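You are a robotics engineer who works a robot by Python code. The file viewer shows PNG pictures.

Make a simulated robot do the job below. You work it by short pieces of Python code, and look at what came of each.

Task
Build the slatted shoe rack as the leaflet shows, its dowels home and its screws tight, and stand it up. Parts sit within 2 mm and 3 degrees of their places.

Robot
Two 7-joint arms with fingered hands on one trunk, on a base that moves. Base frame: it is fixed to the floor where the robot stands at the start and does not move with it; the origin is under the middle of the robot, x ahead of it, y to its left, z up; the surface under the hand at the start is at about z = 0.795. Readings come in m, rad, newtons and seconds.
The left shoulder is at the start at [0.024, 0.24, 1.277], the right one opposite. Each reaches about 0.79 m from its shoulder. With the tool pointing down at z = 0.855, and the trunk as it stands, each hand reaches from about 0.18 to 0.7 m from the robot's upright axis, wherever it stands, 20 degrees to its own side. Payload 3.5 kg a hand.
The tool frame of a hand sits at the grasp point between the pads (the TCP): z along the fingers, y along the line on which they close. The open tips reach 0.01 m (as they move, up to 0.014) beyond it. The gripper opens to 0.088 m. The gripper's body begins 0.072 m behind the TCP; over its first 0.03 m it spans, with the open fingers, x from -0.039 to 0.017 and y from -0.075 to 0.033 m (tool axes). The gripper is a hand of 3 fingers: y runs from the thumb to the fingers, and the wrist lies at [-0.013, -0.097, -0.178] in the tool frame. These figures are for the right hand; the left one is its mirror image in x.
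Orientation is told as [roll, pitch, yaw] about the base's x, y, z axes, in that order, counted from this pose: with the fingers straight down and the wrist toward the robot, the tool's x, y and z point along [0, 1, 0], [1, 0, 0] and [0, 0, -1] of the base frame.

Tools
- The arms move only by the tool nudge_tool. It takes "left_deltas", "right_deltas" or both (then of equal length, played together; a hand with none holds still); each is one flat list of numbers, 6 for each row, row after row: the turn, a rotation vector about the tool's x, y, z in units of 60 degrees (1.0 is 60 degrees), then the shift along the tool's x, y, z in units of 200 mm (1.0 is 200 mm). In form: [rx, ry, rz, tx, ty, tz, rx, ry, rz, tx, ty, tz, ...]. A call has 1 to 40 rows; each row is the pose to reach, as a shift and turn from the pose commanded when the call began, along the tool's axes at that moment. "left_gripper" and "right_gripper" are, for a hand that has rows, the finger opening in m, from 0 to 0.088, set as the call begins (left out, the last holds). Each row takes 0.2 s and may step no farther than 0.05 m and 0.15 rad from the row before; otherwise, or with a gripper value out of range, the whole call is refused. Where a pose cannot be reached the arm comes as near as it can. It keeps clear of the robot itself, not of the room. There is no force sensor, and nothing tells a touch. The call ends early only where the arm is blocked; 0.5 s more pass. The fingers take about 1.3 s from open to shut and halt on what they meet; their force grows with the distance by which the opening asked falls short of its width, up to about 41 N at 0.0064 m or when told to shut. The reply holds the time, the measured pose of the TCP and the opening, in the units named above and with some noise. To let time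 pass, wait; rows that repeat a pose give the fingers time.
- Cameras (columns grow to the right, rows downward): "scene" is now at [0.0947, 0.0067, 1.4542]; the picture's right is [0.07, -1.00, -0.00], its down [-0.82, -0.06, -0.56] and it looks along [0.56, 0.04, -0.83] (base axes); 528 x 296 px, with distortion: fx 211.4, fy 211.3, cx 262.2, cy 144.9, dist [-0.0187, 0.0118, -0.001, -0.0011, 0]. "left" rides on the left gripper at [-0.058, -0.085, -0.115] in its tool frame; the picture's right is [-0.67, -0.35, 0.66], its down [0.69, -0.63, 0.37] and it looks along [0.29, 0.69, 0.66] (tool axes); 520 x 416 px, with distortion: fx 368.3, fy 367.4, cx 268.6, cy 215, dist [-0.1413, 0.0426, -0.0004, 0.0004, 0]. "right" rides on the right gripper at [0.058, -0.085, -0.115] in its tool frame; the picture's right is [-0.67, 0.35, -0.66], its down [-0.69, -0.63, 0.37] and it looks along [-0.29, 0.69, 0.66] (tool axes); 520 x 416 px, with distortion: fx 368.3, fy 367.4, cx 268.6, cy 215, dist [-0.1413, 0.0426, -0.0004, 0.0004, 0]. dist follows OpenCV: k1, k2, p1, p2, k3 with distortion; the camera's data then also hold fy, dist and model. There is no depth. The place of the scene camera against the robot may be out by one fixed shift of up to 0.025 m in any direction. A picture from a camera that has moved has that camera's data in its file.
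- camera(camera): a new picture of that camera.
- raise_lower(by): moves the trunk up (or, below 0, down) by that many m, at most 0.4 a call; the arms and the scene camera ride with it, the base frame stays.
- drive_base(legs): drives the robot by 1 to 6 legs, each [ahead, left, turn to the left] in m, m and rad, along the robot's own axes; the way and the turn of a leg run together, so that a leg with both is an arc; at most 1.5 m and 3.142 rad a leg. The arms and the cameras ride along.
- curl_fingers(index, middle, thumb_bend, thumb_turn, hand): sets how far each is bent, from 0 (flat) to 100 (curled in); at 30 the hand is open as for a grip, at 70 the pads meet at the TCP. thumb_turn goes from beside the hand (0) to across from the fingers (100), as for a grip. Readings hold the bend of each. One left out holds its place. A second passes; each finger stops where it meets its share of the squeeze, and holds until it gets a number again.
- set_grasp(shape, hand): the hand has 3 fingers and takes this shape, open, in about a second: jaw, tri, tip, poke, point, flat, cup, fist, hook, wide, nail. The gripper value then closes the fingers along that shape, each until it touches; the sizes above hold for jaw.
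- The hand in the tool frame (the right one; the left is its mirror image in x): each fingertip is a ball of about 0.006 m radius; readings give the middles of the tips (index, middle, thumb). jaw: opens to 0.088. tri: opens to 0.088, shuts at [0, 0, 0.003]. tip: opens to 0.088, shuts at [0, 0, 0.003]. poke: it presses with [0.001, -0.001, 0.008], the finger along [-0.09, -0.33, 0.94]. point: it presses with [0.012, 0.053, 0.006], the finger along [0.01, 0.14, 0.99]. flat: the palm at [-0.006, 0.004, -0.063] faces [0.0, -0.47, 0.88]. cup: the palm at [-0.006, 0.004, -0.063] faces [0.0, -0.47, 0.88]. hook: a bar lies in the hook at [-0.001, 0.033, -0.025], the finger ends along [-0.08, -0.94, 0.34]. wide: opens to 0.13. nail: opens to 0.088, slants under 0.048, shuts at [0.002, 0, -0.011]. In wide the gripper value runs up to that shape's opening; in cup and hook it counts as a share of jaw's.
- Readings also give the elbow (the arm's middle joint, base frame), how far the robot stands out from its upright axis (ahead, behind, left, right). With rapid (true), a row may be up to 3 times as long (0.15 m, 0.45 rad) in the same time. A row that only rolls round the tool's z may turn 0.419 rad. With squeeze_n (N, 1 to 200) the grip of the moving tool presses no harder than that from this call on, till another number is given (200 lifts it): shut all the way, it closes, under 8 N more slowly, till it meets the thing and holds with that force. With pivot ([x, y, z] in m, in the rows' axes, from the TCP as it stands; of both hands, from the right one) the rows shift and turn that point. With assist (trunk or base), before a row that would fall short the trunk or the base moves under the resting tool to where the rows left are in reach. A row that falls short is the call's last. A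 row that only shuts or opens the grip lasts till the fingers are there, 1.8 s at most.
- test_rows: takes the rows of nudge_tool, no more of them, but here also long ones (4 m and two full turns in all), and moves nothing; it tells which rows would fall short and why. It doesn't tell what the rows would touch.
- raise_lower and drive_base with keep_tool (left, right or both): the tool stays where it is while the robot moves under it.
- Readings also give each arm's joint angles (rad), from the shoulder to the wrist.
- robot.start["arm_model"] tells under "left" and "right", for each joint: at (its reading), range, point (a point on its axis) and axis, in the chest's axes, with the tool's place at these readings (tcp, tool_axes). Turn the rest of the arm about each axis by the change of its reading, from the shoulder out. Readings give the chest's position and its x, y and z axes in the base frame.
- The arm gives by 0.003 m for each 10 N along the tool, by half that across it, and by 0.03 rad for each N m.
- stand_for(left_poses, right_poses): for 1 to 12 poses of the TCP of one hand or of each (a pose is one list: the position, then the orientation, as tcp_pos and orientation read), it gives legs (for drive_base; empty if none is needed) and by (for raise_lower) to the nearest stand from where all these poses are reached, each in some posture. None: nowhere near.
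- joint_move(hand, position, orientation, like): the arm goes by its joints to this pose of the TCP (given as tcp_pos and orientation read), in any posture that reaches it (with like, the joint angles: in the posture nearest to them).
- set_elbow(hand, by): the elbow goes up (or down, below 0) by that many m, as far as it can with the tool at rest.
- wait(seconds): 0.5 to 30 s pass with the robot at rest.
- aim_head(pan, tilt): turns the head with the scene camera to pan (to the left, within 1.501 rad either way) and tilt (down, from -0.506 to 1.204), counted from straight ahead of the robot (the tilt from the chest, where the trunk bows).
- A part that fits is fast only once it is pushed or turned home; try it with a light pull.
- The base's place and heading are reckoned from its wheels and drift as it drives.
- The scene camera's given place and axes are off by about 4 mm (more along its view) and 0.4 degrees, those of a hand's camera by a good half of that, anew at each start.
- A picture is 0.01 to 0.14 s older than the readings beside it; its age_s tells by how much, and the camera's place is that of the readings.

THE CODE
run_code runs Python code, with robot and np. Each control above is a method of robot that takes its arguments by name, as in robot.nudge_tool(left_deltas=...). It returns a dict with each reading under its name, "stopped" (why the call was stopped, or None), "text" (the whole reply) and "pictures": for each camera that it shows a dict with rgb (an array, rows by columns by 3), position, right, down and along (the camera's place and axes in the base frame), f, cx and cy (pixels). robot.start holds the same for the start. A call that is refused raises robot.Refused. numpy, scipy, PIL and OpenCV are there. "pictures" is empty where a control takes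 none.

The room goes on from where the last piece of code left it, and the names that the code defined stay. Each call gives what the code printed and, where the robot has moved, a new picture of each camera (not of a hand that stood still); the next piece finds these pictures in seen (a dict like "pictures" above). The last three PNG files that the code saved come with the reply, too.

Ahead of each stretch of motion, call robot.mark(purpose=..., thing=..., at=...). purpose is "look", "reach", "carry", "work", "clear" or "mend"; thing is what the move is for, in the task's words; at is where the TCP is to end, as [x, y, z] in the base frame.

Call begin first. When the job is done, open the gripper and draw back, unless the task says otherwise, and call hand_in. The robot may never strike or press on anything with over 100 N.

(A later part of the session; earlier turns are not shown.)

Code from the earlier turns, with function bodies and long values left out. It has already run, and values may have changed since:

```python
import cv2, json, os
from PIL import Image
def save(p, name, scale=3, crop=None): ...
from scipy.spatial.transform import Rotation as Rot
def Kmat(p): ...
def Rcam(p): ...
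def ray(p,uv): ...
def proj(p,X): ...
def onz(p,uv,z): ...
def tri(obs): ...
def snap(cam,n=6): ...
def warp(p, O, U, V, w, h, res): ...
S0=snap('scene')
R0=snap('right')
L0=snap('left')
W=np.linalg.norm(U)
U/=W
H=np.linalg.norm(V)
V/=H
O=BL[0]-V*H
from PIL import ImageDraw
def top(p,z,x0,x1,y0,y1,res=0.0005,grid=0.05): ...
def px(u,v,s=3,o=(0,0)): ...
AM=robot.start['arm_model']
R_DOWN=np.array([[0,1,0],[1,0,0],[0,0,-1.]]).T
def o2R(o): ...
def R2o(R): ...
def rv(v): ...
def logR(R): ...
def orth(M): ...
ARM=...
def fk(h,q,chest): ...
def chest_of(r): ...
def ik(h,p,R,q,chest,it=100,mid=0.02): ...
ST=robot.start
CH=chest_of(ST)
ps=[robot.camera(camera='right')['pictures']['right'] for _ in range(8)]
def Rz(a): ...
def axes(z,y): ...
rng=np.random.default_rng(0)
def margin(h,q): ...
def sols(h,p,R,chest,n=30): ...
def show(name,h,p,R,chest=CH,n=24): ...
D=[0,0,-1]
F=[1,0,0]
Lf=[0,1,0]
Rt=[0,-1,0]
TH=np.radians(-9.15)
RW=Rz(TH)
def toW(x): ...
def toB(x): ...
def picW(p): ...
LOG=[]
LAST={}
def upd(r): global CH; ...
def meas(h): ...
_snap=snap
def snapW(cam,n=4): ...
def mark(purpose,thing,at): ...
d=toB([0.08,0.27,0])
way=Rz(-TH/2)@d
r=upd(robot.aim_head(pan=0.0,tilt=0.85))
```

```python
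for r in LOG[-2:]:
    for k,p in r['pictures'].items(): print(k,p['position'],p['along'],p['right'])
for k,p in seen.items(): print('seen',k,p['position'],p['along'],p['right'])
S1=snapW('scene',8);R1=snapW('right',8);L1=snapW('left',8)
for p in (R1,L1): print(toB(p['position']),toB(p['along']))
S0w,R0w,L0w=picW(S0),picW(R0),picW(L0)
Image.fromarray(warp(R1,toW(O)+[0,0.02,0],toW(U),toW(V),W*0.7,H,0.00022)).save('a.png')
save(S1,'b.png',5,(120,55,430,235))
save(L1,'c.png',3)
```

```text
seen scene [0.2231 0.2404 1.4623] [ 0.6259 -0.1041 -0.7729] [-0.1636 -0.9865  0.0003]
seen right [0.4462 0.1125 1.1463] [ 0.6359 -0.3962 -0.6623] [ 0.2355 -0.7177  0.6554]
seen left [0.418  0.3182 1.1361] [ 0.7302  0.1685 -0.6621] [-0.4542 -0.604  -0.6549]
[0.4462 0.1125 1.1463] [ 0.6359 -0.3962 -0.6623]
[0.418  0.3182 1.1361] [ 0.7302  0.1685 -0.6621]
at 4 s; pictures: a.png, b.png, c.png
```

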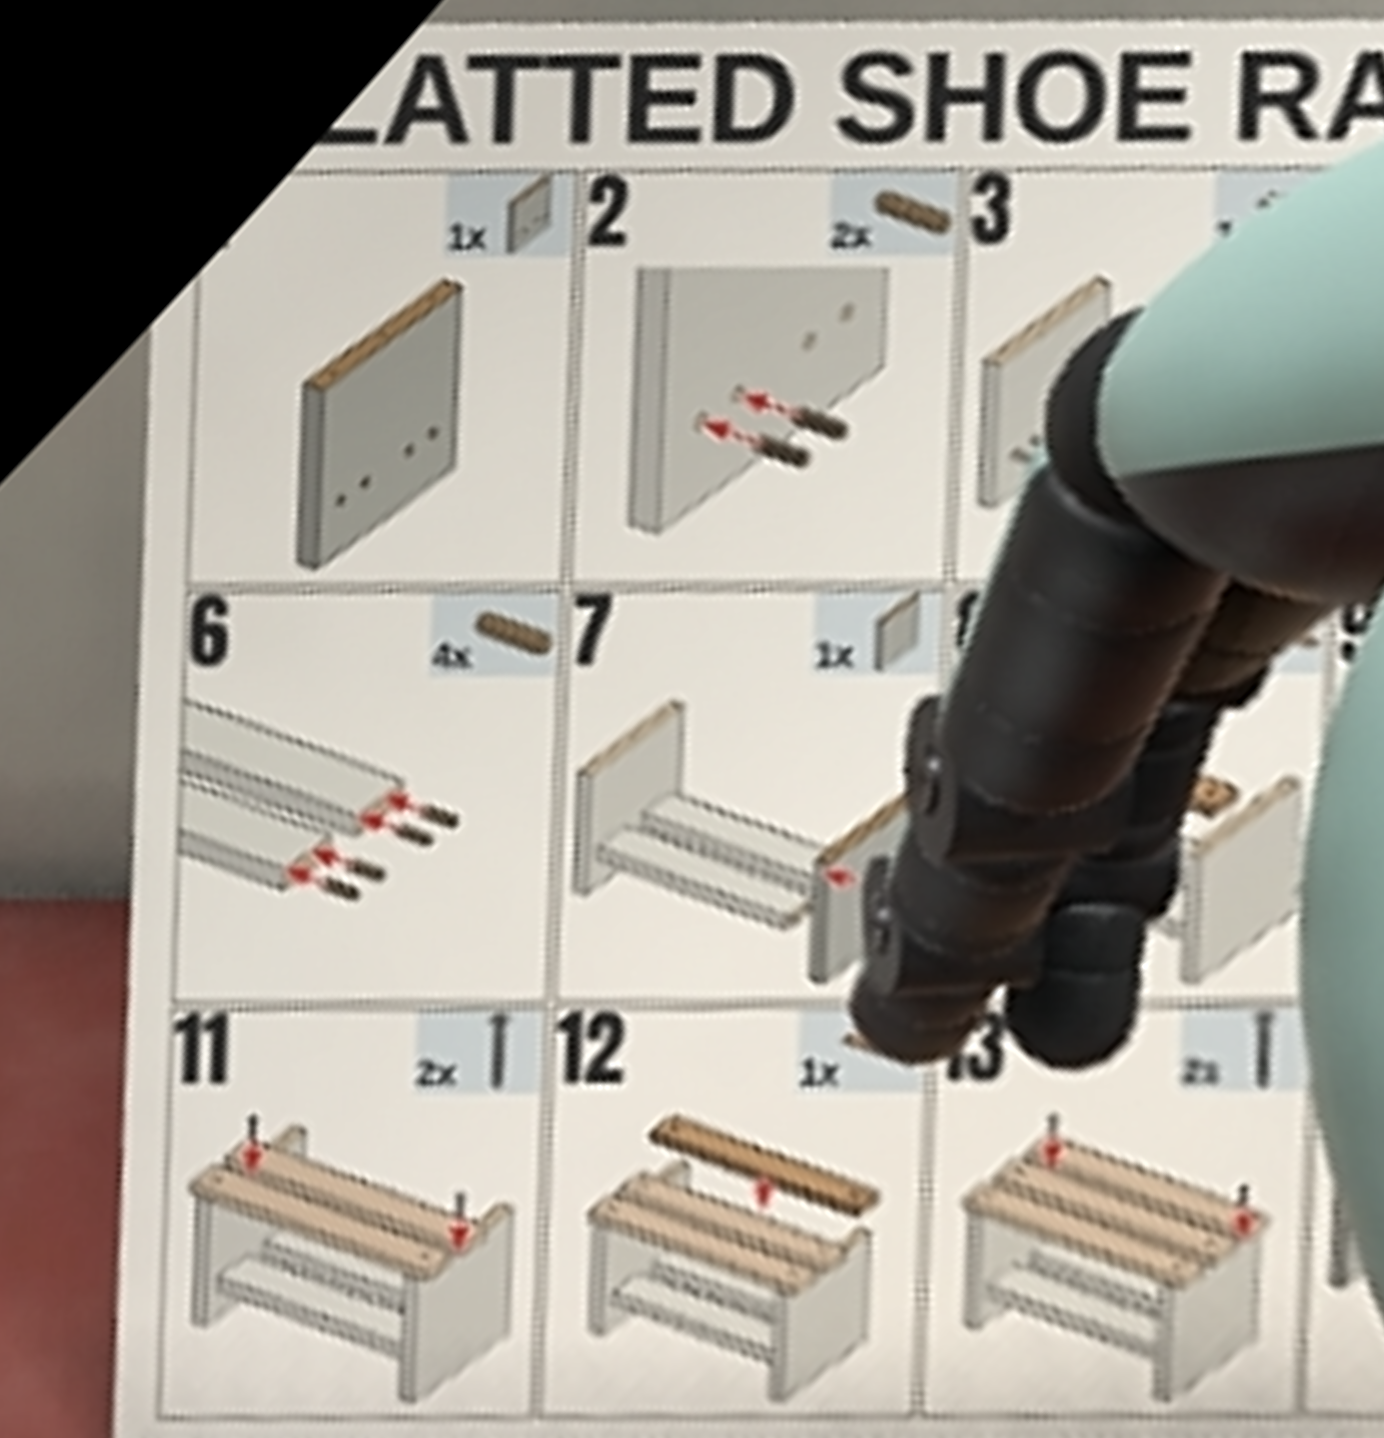

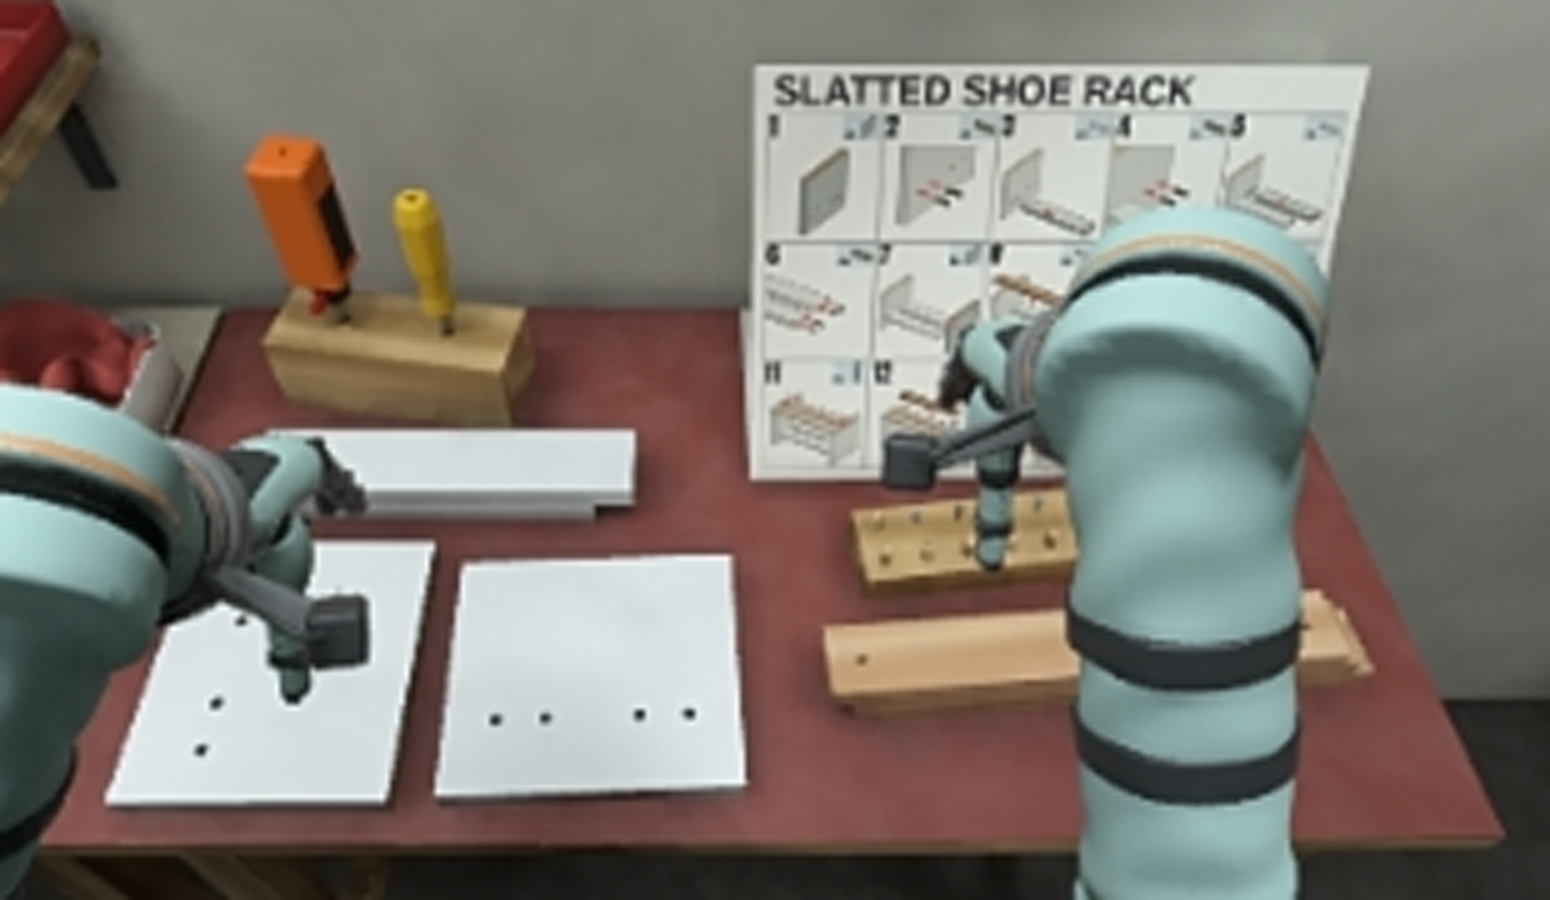

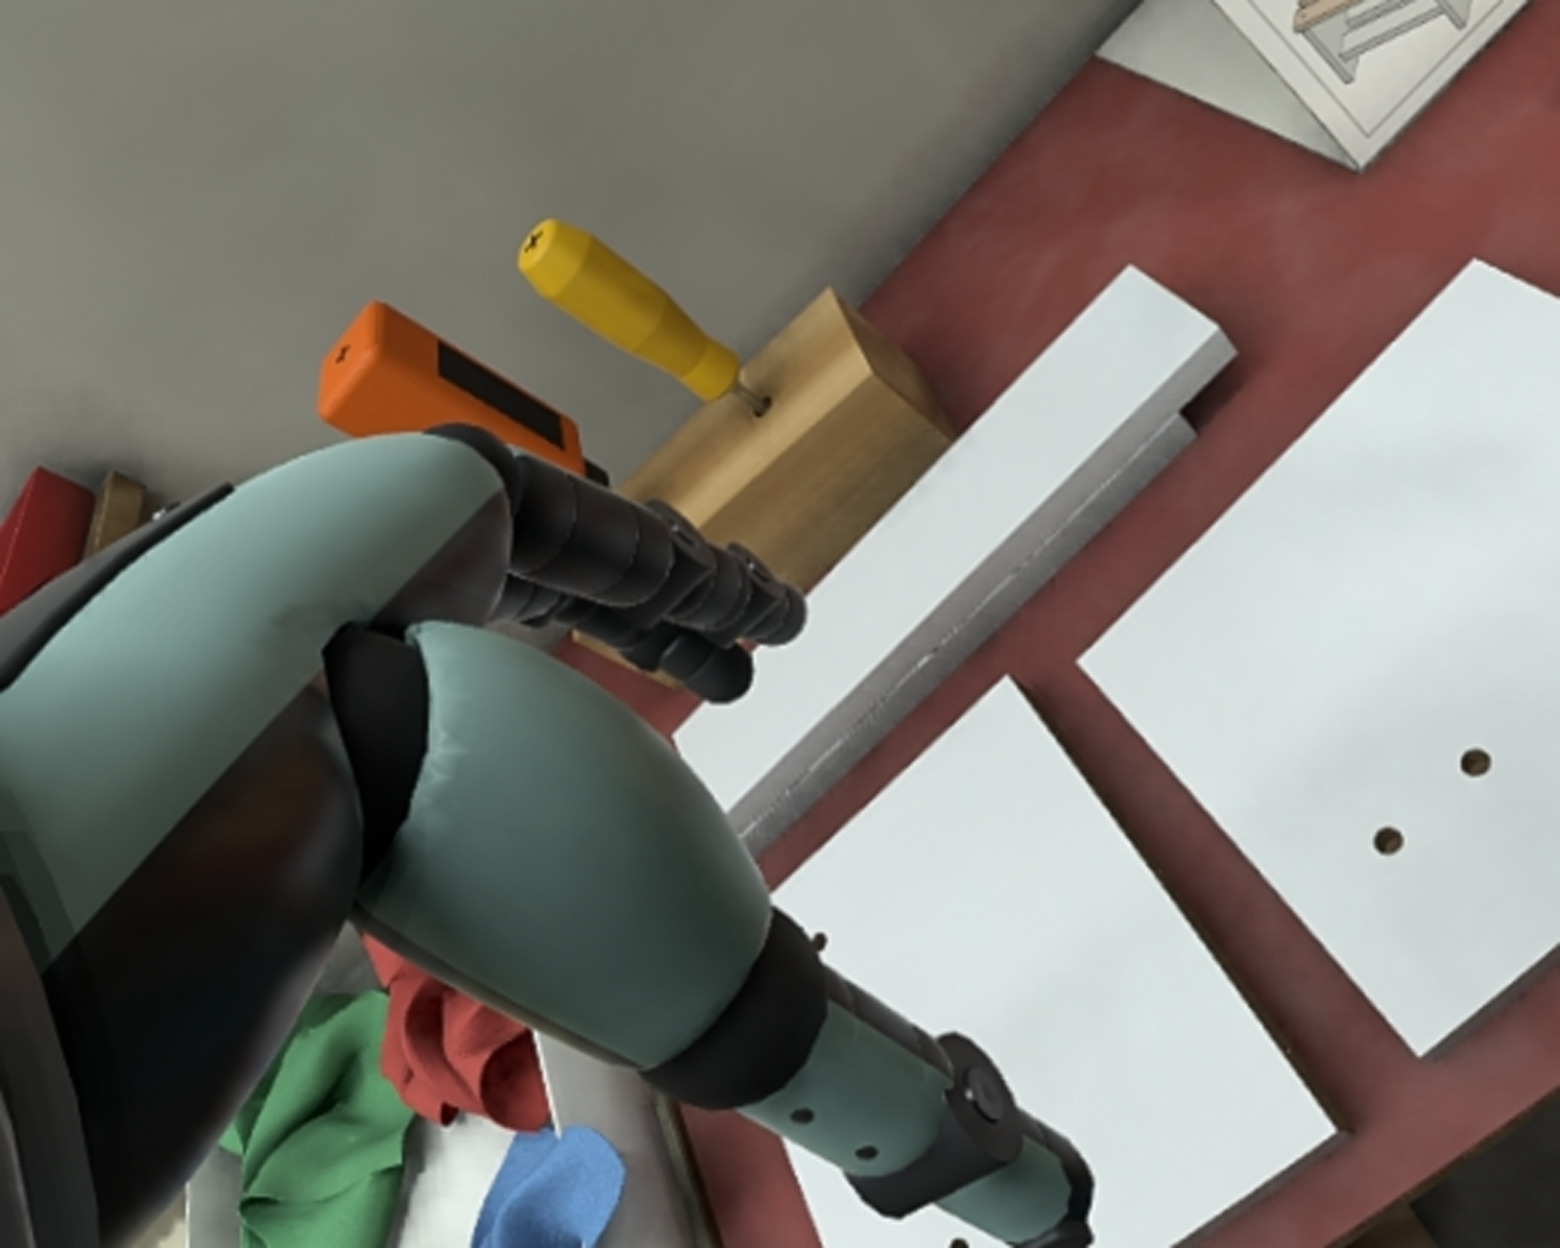

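```python
from scipy.optimize import least_squares
from scipy import ndimage as ndi
def blob(p,uv,r=7,dark=True):
    g=p['rgb'].astype(float).mean(2); u,v=uv
    for _ in range(3):
        u0,v0=int(round(u)),int(round(v)); ys,xs=np.mgrid[v0-r:v0+r+1,u0-r:u0+r+1]
        w=g[np.clip(ys,0,g.shape[0]-1),np.clip(xs,0,g.shape[1]-1)]; rr=np.hypot(xs-u,ys-v)
        bg=np.median(w[(rr>r-1.2)&(rr<r+.3)]); mn=np.percentile(w[rr<r*.5],70)
        a=np.clip((bg-w)/max(bg-mn,1),0,1); a=np.clip((a-.15)/.7,0,1)*(rr<r)
        u,v=(a*xs).sum()/a.sum(),(a*ys).sum()/a.sum()
    return np.array([u,v])
def draw(p,name,pts=None,lines=None,crop=None,s=4,col=(255,0,0),uvs=None):
    im=p['rgb']; o=np.array([0,0])
    if crop is not None:
        crop=[int(max(0,crop[0])),int(max(0,crop[1])),int(min(im.shape[1],crop[2])),int(min(im.shape[0],crop[3]))]
        im=im[crop[1]:crop[3],crop[0]:crop[2]]; o=np.array(crop[:2])
    I=Image.fromarray(cv2.resize(np.ascontiguousarray(im),None,fx=s,fy=s,interpolation=cv2.INTER_CUBIC)); d=ImageDraw.Draw(I)
    T=lambda uv:(np.asarray(uv)-o+.5)*s-.5
    if pts is not None:
        for i,q in enumerate(T(proj(p,pts))): d.line([(q[0]-4,q[1]),(q[0]+4,q[1])],fill=col); d.line([(q[0],q[1]-4),(q[0],q[1]+4)],fill=col)
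    for L in (lines or []):
        L=np.asarray(L,float)
        if len(L)==2: L=np.linspace(L[0],L[1],20)
        d.line([tuple(x) for x in T(proj(p,L))],fill=col)
    if uvs is not None:
        for q in T(np.reshape(uvs,(-1,2))): d.ellipse([q[0]-1,q[1]-1,q[0]+1,q[1]+1],fill=(0,255,0))
    if name: I.save(name)
    return I
def around(p,X,r):
    c=proj(p,X)[0]; return [c[0]-r,c[1]-r,c[0]+r,c[1]+r]
def side(Is,name):
    Wd=sum(i.width for i in Is); Hh=max(i.height for i in Is); I=Image.new('RGB',(Wd,Hh)); x=0
    for i in Is: I.paste(i,(x,0)); x+=i.width
    I.save(name)
# ---- motion
CMD={}
def sync(h): CMD[h]=meas(h)
def path(start,ways,v=0.2,w=0.65,rnd=0.04,n=None,vend=None,acc=0.5):
    # ways: list of (p,R); rounded corners, eased speed
    P=[np.array(start[0])]+[np.array(a[0],float) for a in ways]; Rs=[start[1]]+[a[1] for a in ways]
    k=v/w
    ln=[max(np.linalg.norm(P[i+1]-P[i]),k*np.linalg.norm(logR(Rs[i+1]@Rs[i].T)),1e-6) for i in range(len(P)-1)]
    cs=np.r_[0,np.cumsum(ln)]; Ltot=cs[-1]
    def lin(s):
        i=int(np.clip(np.searchsorted(cs,s)-1,0,len(ln)-1)); t=(s-cs[i])/ln[i]
        return P[i]+t*(P[i+1]-P[i]),rv(t*logR(Rs[i+1]@Rs[i].T))@Rs[i]
    def mix(a,b,t): return a[0]+t*(b[0]-a[0]),rv(t*logR(b[1]@a[1].T))@a[1]
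    def at(s):
        for i in range(1,len(P)-1):
            r=min(rnd,ln[i-1]/2,ln[i]/2)
            if abs(s-cs[i])<r:
                t=(s-cs[i]+r)/(2*r); c=(P[i],Rs[i]); return mix(mix(lin(cs[i]-r),c,t),mix(c,lin(cs[i]+r),t),t)
        return lin(s)
    ta=min(acc,np.sqrt(Ltot*acc/v)); T=Ltot/(v*ta/acc)+ta
    N=n or max(1,int(np.ceil(T/0.2)))
    f=ta/T; out=[]
    for j in range(1,N+1):
        t=j/N
        s=(t*t/(2*f) if t<f else (1-f-(1-t)**2/(2*f) if t>1-f else t-f/2))/(1-f)
        out.append(at(s*Ltot) if j<N else (P[-1],Rs[-1]))
    return out
def rows(h,poses):
    p0,R0=CMD[h]; o=[]
    for p,R in poses: o+=list(logR(R0.T@R)/(np.pi/3))+list(R0.T@(p-p0)/0.2)
    return [float(x) for x in o]
def plan(L=None,R=None,**k):
    W_={h:w for h,w in(('left',L),('right',R)) if w is not None}
    ps={h:path(CMD[h],w,**k) for h,w in W_.items()}
    N=max(len(p) for p in ps.values()); k=dict(k); k['n']=N
    return {h:path(CMD[h],w,**k) for h,w in W_.items()}
def test(ps):
    r=robot.test_rows(**{h+'_deltas':rows(h,p) for h,p in ps.items()}); return r['text']
def play(ps,gl=None,gr=None,quiet=False,**k):
    a={h+'_deltas':rows(h,p) for h,p in ps.items()}
    if gl is not None: a['left_gripper']=gl
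    if gr is not None: a['right_gripper']=gr
    r=upd(robot.nudge_tool(**a,**k))
    for h,p in ps.items():
        CMD[h]=p[-1]; m=meas(h)
        if not quiet: print(h,'n',len(p),'at',m[0],'err mm',((m[0]-CMD[h][0])*1e3).round(1),'rot',(logR(m[1]@CMD[h][1].T)).round(3),'grip',LAST[h+'_grip_width'],'q',np.round(LAST[h+'_joint angles'],2))
    extra=[l for l in r['text'].split('\n') if not any(l.startswith(s) for s in('clock','left_','right_','trunk travel','robot x','stands out','chest','head pan'))]
    if extra: print(extra)
    return r
def go(L=None,R=None,gl=None,gr=None,v=0.2,w=0.65,rnd=0.04,n=None,check=True,**k):
    ps=plan(L,R,v=v,w=w,rnd=rnd,n=n)
    if check:
        t=test(ps)
        if 'every row is in reach' not in t or 'short' in t: raise RuntimeError(t)
    return play(ps,gl,gr,**k)
# camera in tool frame, from readings
for r,ps in((robot.start,dict(left=L0w,right=R0w)),(LOG[1],dict(left=L1,right=R1)),(LOG[2],dict(left=L1,right=R1))):
    for h in ps:
        p=toW(r[h+'_tcp_pos']);R=RW.T@o2R(r[h+'_orientation']); print(h,R.T@(ps[h]['position']-p),R.T@ps[h]['along'],R.T@ps[h]['right'])
save(R1,'a.png',8,(110,205,300,355))
save(R0,'b.png',8,(40,60,230,250))
hA0=[blob(L0w,px(*a),6) for a in[(782,885),(840,844),(956,758),(1023,709)]]
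hA1=[blob(L1,px(*a),8) for a in[(1388,840),(1475,762)]]
print(onz(L0w,hA0,0.803),onz(L1,hA1,0.803))
```

```text
left [-0.0588 -0.0872 -0.1139] [0.2857 0.6951 0.6597] [-0.6681 -0.3489  0.6571]
right [ 0.057  -0.0864 -0.1127] [-0.2875  0.6926  0.6615] [-0.6693  0.3487 -0.6559]
left [-0.0603 -0.09   -0.114 ] [0.2854 0.6958 0.659 ] [-0.669  -0.3475  0.657 ]
right [ 0.0536 -0.0872 -0.1133] [-0.2844  0.694   0.6614] [-0.6722  0.3475 -0.6538]
left [-0.0587 -0.0884 -0.1141] [0.2841 0.6945 0.661 ] [-0.6704 -0.3489  0.6549]
right [ 0.0546 -0.0866 -0.1119] [-0.2857  0.6943  0.6605] [-0.6699  0.3482 -0.6558]
[[0.4849 0.4029 0.803 ]
 [0.4847 0.3652 0.803 ]
 [0.4867 0.3031 0.803 ]
 [0.4877 0.27   0.803 ]] [[0.4798 0.3936 0.803 ]
 [0.4809 0.3607 0.803 ]]
at 4 s; pictures: a.png, b.png
```

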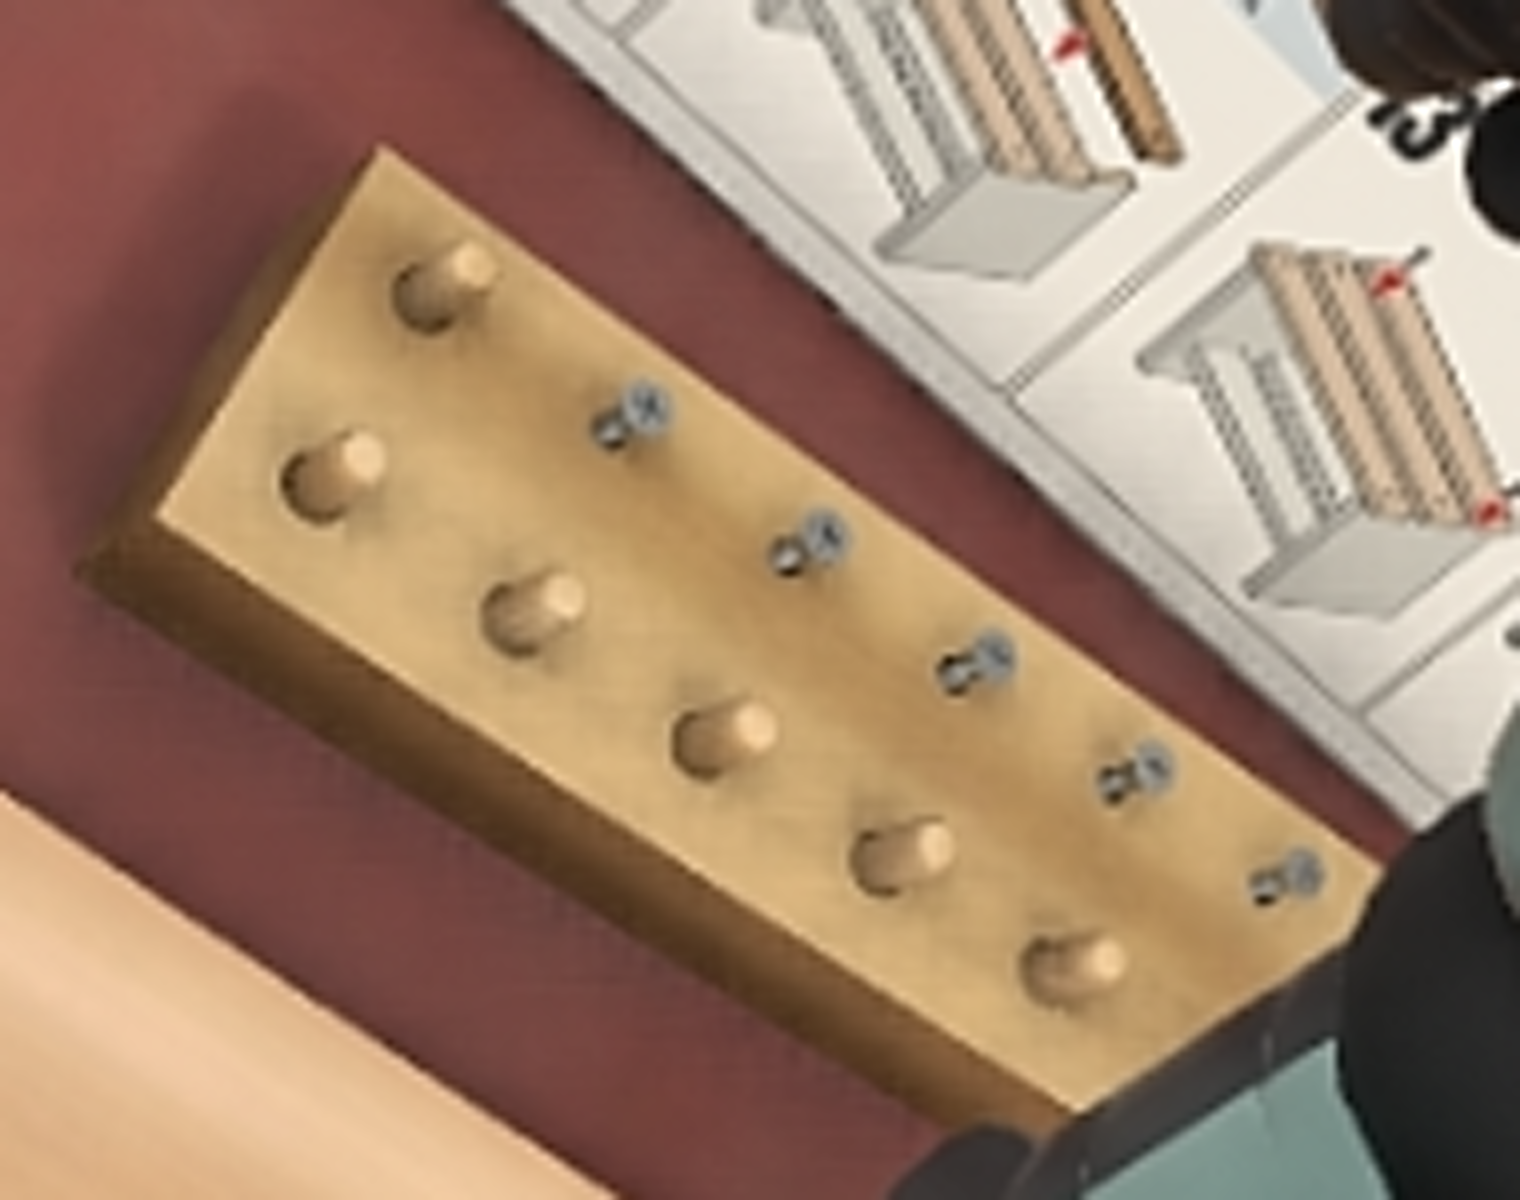

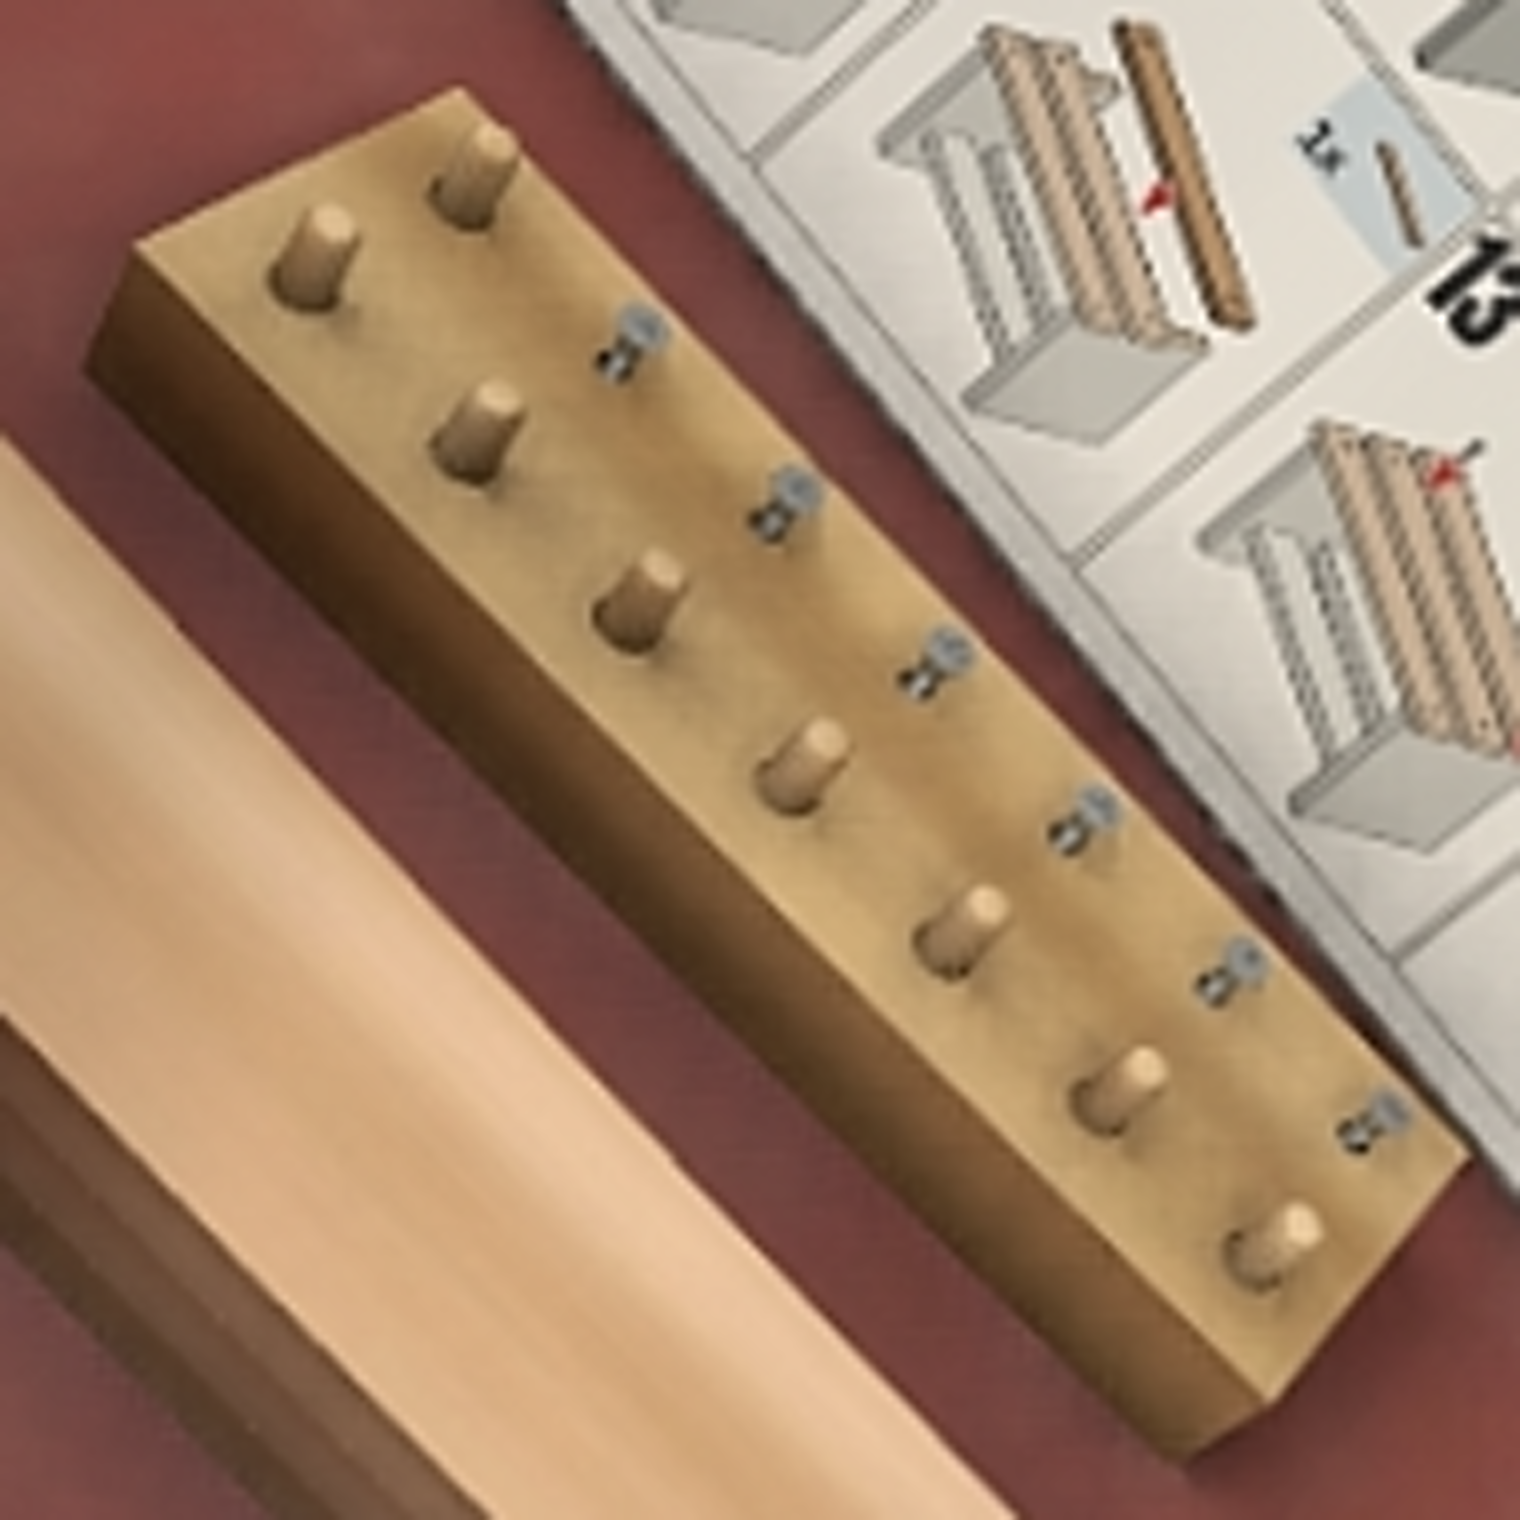

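```python
dt1=[px(*a,8,(110,205)) for a in[(365,452),(564,590),(753,718),(933,843),(1103,955),(475,262)]]
print(onz(R1,dt1,0.827))
dt0=[px(*a,8,(40,60)) for a in[(335,222),(500,399),(663,567),(826,735),(988,903),(1145,1066),(1300,1222),(493,142)]]
print(onz(R0w,dt0,0.827))
RD=axes(D,F)
def RDy(a): return Rz(np.radians(a))@RD
CAMT={'left':(np.array([-0.058,-0.085,-0.115]),orth(np.array([[-0.669,-0.348,0.657],[0.687,-0.629,0.365],[0.2855,0.695,0.660]]).T)),
      'right':(np.array([0.058,-0.085,-0.115]),orth(np.array([[-0.6705,0.348,-0.655],[-0.685,-0.631,0.363],[-0.286,0.6935,0.661]]).T))}
def vcam(h,p,R):
    t,Rc=CAMT[h]; M=R@Rc; q=dict(L1 if h=='left' else R1); q.update(position=np.array(p)+R@t,right=M[:,0],down=M[:,1],along=M[:,2]); return q
holes=np.array([[0.480,0.3936,0.803],[0.481,0.3607,0.803],[0.483,0.300,0.803],[0.484,0.268,0.803]])
for p,R in[([0.555,0.49,0.83],RDy(-75)),([0.54,0.50,0.84],RDy(-75)),([0.55,0.50,0.84],RDy(-60)),([0.53,0.52,0.84],RDy(-85))]:
    c=vcam('left',p,R); print(c['position'],proj(c,holes).round(0).tolist())
sync('left');sync('right')
print(CMD)
```

```text
[[0.5979 0.1237 0.827 ]
 [0.6014 0.0934 0.827 ]
 [0.605  0.0632 0.827 ]
 [0.6082 0.0326 0.827 ]
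 [0.6119 0.0022 0.827 ]
 [0.6285 0.1272 0.827 ]]
[[ 0.5985  0.1267  0.827 ]
 [ 0.6018  0.096   0.827 ]
 [ 0.6057  0.0662  0.827 ]
 [ 0.6095  0.0359  0.827 ]
 [ 0.6132  0.0052  0.827 ]
 [ 0.6167 -0.0253  0.827 ]
 [ 0.6208 -0.0557  0.827 ]
 [ 0.6283  0.1303  0.827 ]]
[0.477  0.5571 0.945 ] [[387.0, 77.0], [366.0, 48.0], [334.0, 9.0], [322.0, -7.0]]
[0.462  0.5671 0.955 ] [[367.0, 94.0], [349.0, 66.0], [322.0, 27.0], [311.0, 10.0]]
[0.4573 0.5446 0.955 ] [[437.0, 77.0], [423.0, 38.0], [402.0, -17.0], [393.0, -40.0]]
[0.4648 0.5996 0.955 ] [[313.0, 101.0], [295.0, 81.0], [269.0, 53.0], [258.0, 41.0]]
{'left': (array([0.4504, 0.4391, 1.0219]), array([[ 0.0033,  1.    , -0.002 ],
       [ 1.    , -0.0033,  0.001 ],
       [ 0.001 , -0.002 , -1.    ]])), 'right': (array([0.5086, 0.1269, 1.0342]), array([[ 0.0053,  1.    , -0.003 ],
       [ 1.    , -0.0053, -0.001 ],
       [-0.001 , -0.003 , -1.    ]]))}
at 4 s; pictures: none, as the robot has not moved
```

```python
mark('reach','dowel',[0.598,0.124,0.86])
go(R=[([0.592,0.124,0.91],RDy(10)),([0.598,0.124,0.86],RDy(10))],L=[([0.52,0.495,0.90],RDy(-55)),([0.54,0.50,0.84],RDy(-75))],gr=0.02,gl=0.074)
print(LAST['text'])
S2=snapW('scene');R2=snapW('right');L2=snapW('left')
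for h,c in(('left',L2),('right',R2)):
    for p,R in(meas(h),CMD[h]): print(h,R.T@(c['position']-p),R.T@c['along'],R.T@c['right'])
save(R2,'a.png',3);save(L2,'b.png',3)
```

```text
left n 13 at [0.5393 0.4986 0.8421] err mm [-0.7 -1.4  2.1] rot [-0.005 -0.002  0.002] grip 0.0736 q [ 0.41  0.58 -0.35  1.34  1.67 -1.46 -0.72]
right n 13 at [0.5972 0.1217 0.8627] err mm [-0.8 -2.3  2.7] rot [-0.001  0.003 -0.006] grip 0.0183 q [ 0.43  0.31 -0.42  1.52  0.6  -1.34  0.75]
["left joints allow a turn about the tool's z of: [3.491, -2.094]", "right joints allow a turn about the tool's z of: [1.222, -1.745]"]
clock: 7.3
left_tcp_pos: [0.6117, 0.4065, 0.8421]
left_orientation: [0.001, -0.005, -1.467]
left_grip_width: 0.0736
left_shape: jaw
left_bend: [36.0, 36.0, 37.0, 98.0]
left_fingertips: [[-0.005, 0.0432, 0.0043], [0.0088, 0.0428, 0.0037], [-0.0005, -0.0439, 0.0018]]
left_joint angles: [0.414, 0.578, -0.346, 1.344, 1.669, -1.463, -0.716]
left_elbow: [0.3449, 0.611, 1.0505]
right_tcp_pos: [0.609, 0.0252, 0.8627]
right_orientation: [-0.001, 0.003, 0.009]
right_grip_width: 0.0183
right_shape: jaw
right_bend: [61.0, 61.0, 62.0, 100.0]
right_fingertips: [[0.0048, 0.0149, 0.0036], [-0.0089, 0.0162, 0.0045], [0.0001, -0.0162, 0.0031]]
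right_joint angles: [0.426, 0.309, -0.424, 1.522, 0.599, -1.339, 0.752]
right_elbow: [0.2373, -0.0749, 1.019]
left joints allow a turn about the tool's z of: [3.491, -2.094]
right joints allow a turn about the tool's z of: [1.222, -1.745]
trunk travel left (down, up): [-0.352, 0.103]
robot x, y, heading: [0.1237, 0.255, -0.165]
stands out: [0.567, 0.247, 0.459, 0.381]
chest position: [0.1043, 0.26, 1.2772]
chest axes: [[0.9862, -0.1627, -0.0314], [0.1627, 0.9867, -0.0004], [0.0311, -0.0047, 0.9995]]
head pan, tilt: [-0.002, 0.852]
left [-0.0588 -0.0863 -0.116 ] [0.2851 0.6951 0.6601] [-0.6695 -0.3483  0.6561]
left [-0.0601 -0.0856 -0.1176] [0.287  0.6979 0.6563] [-0.6694 -0.3439  0.6585]
right [ 0.058  -0.0871 -0.1125] [-0.2843  0.6941  0.6613] [-0.6687  0.3508 -0.6557]
right [ 0.0565 -0.0876 -0.1154] [-0.289   0.6905  0.6631] [-0.67    0.3489 -0.6553]
at 7 s; pictures: scene, right, left, a.png, b.png
```

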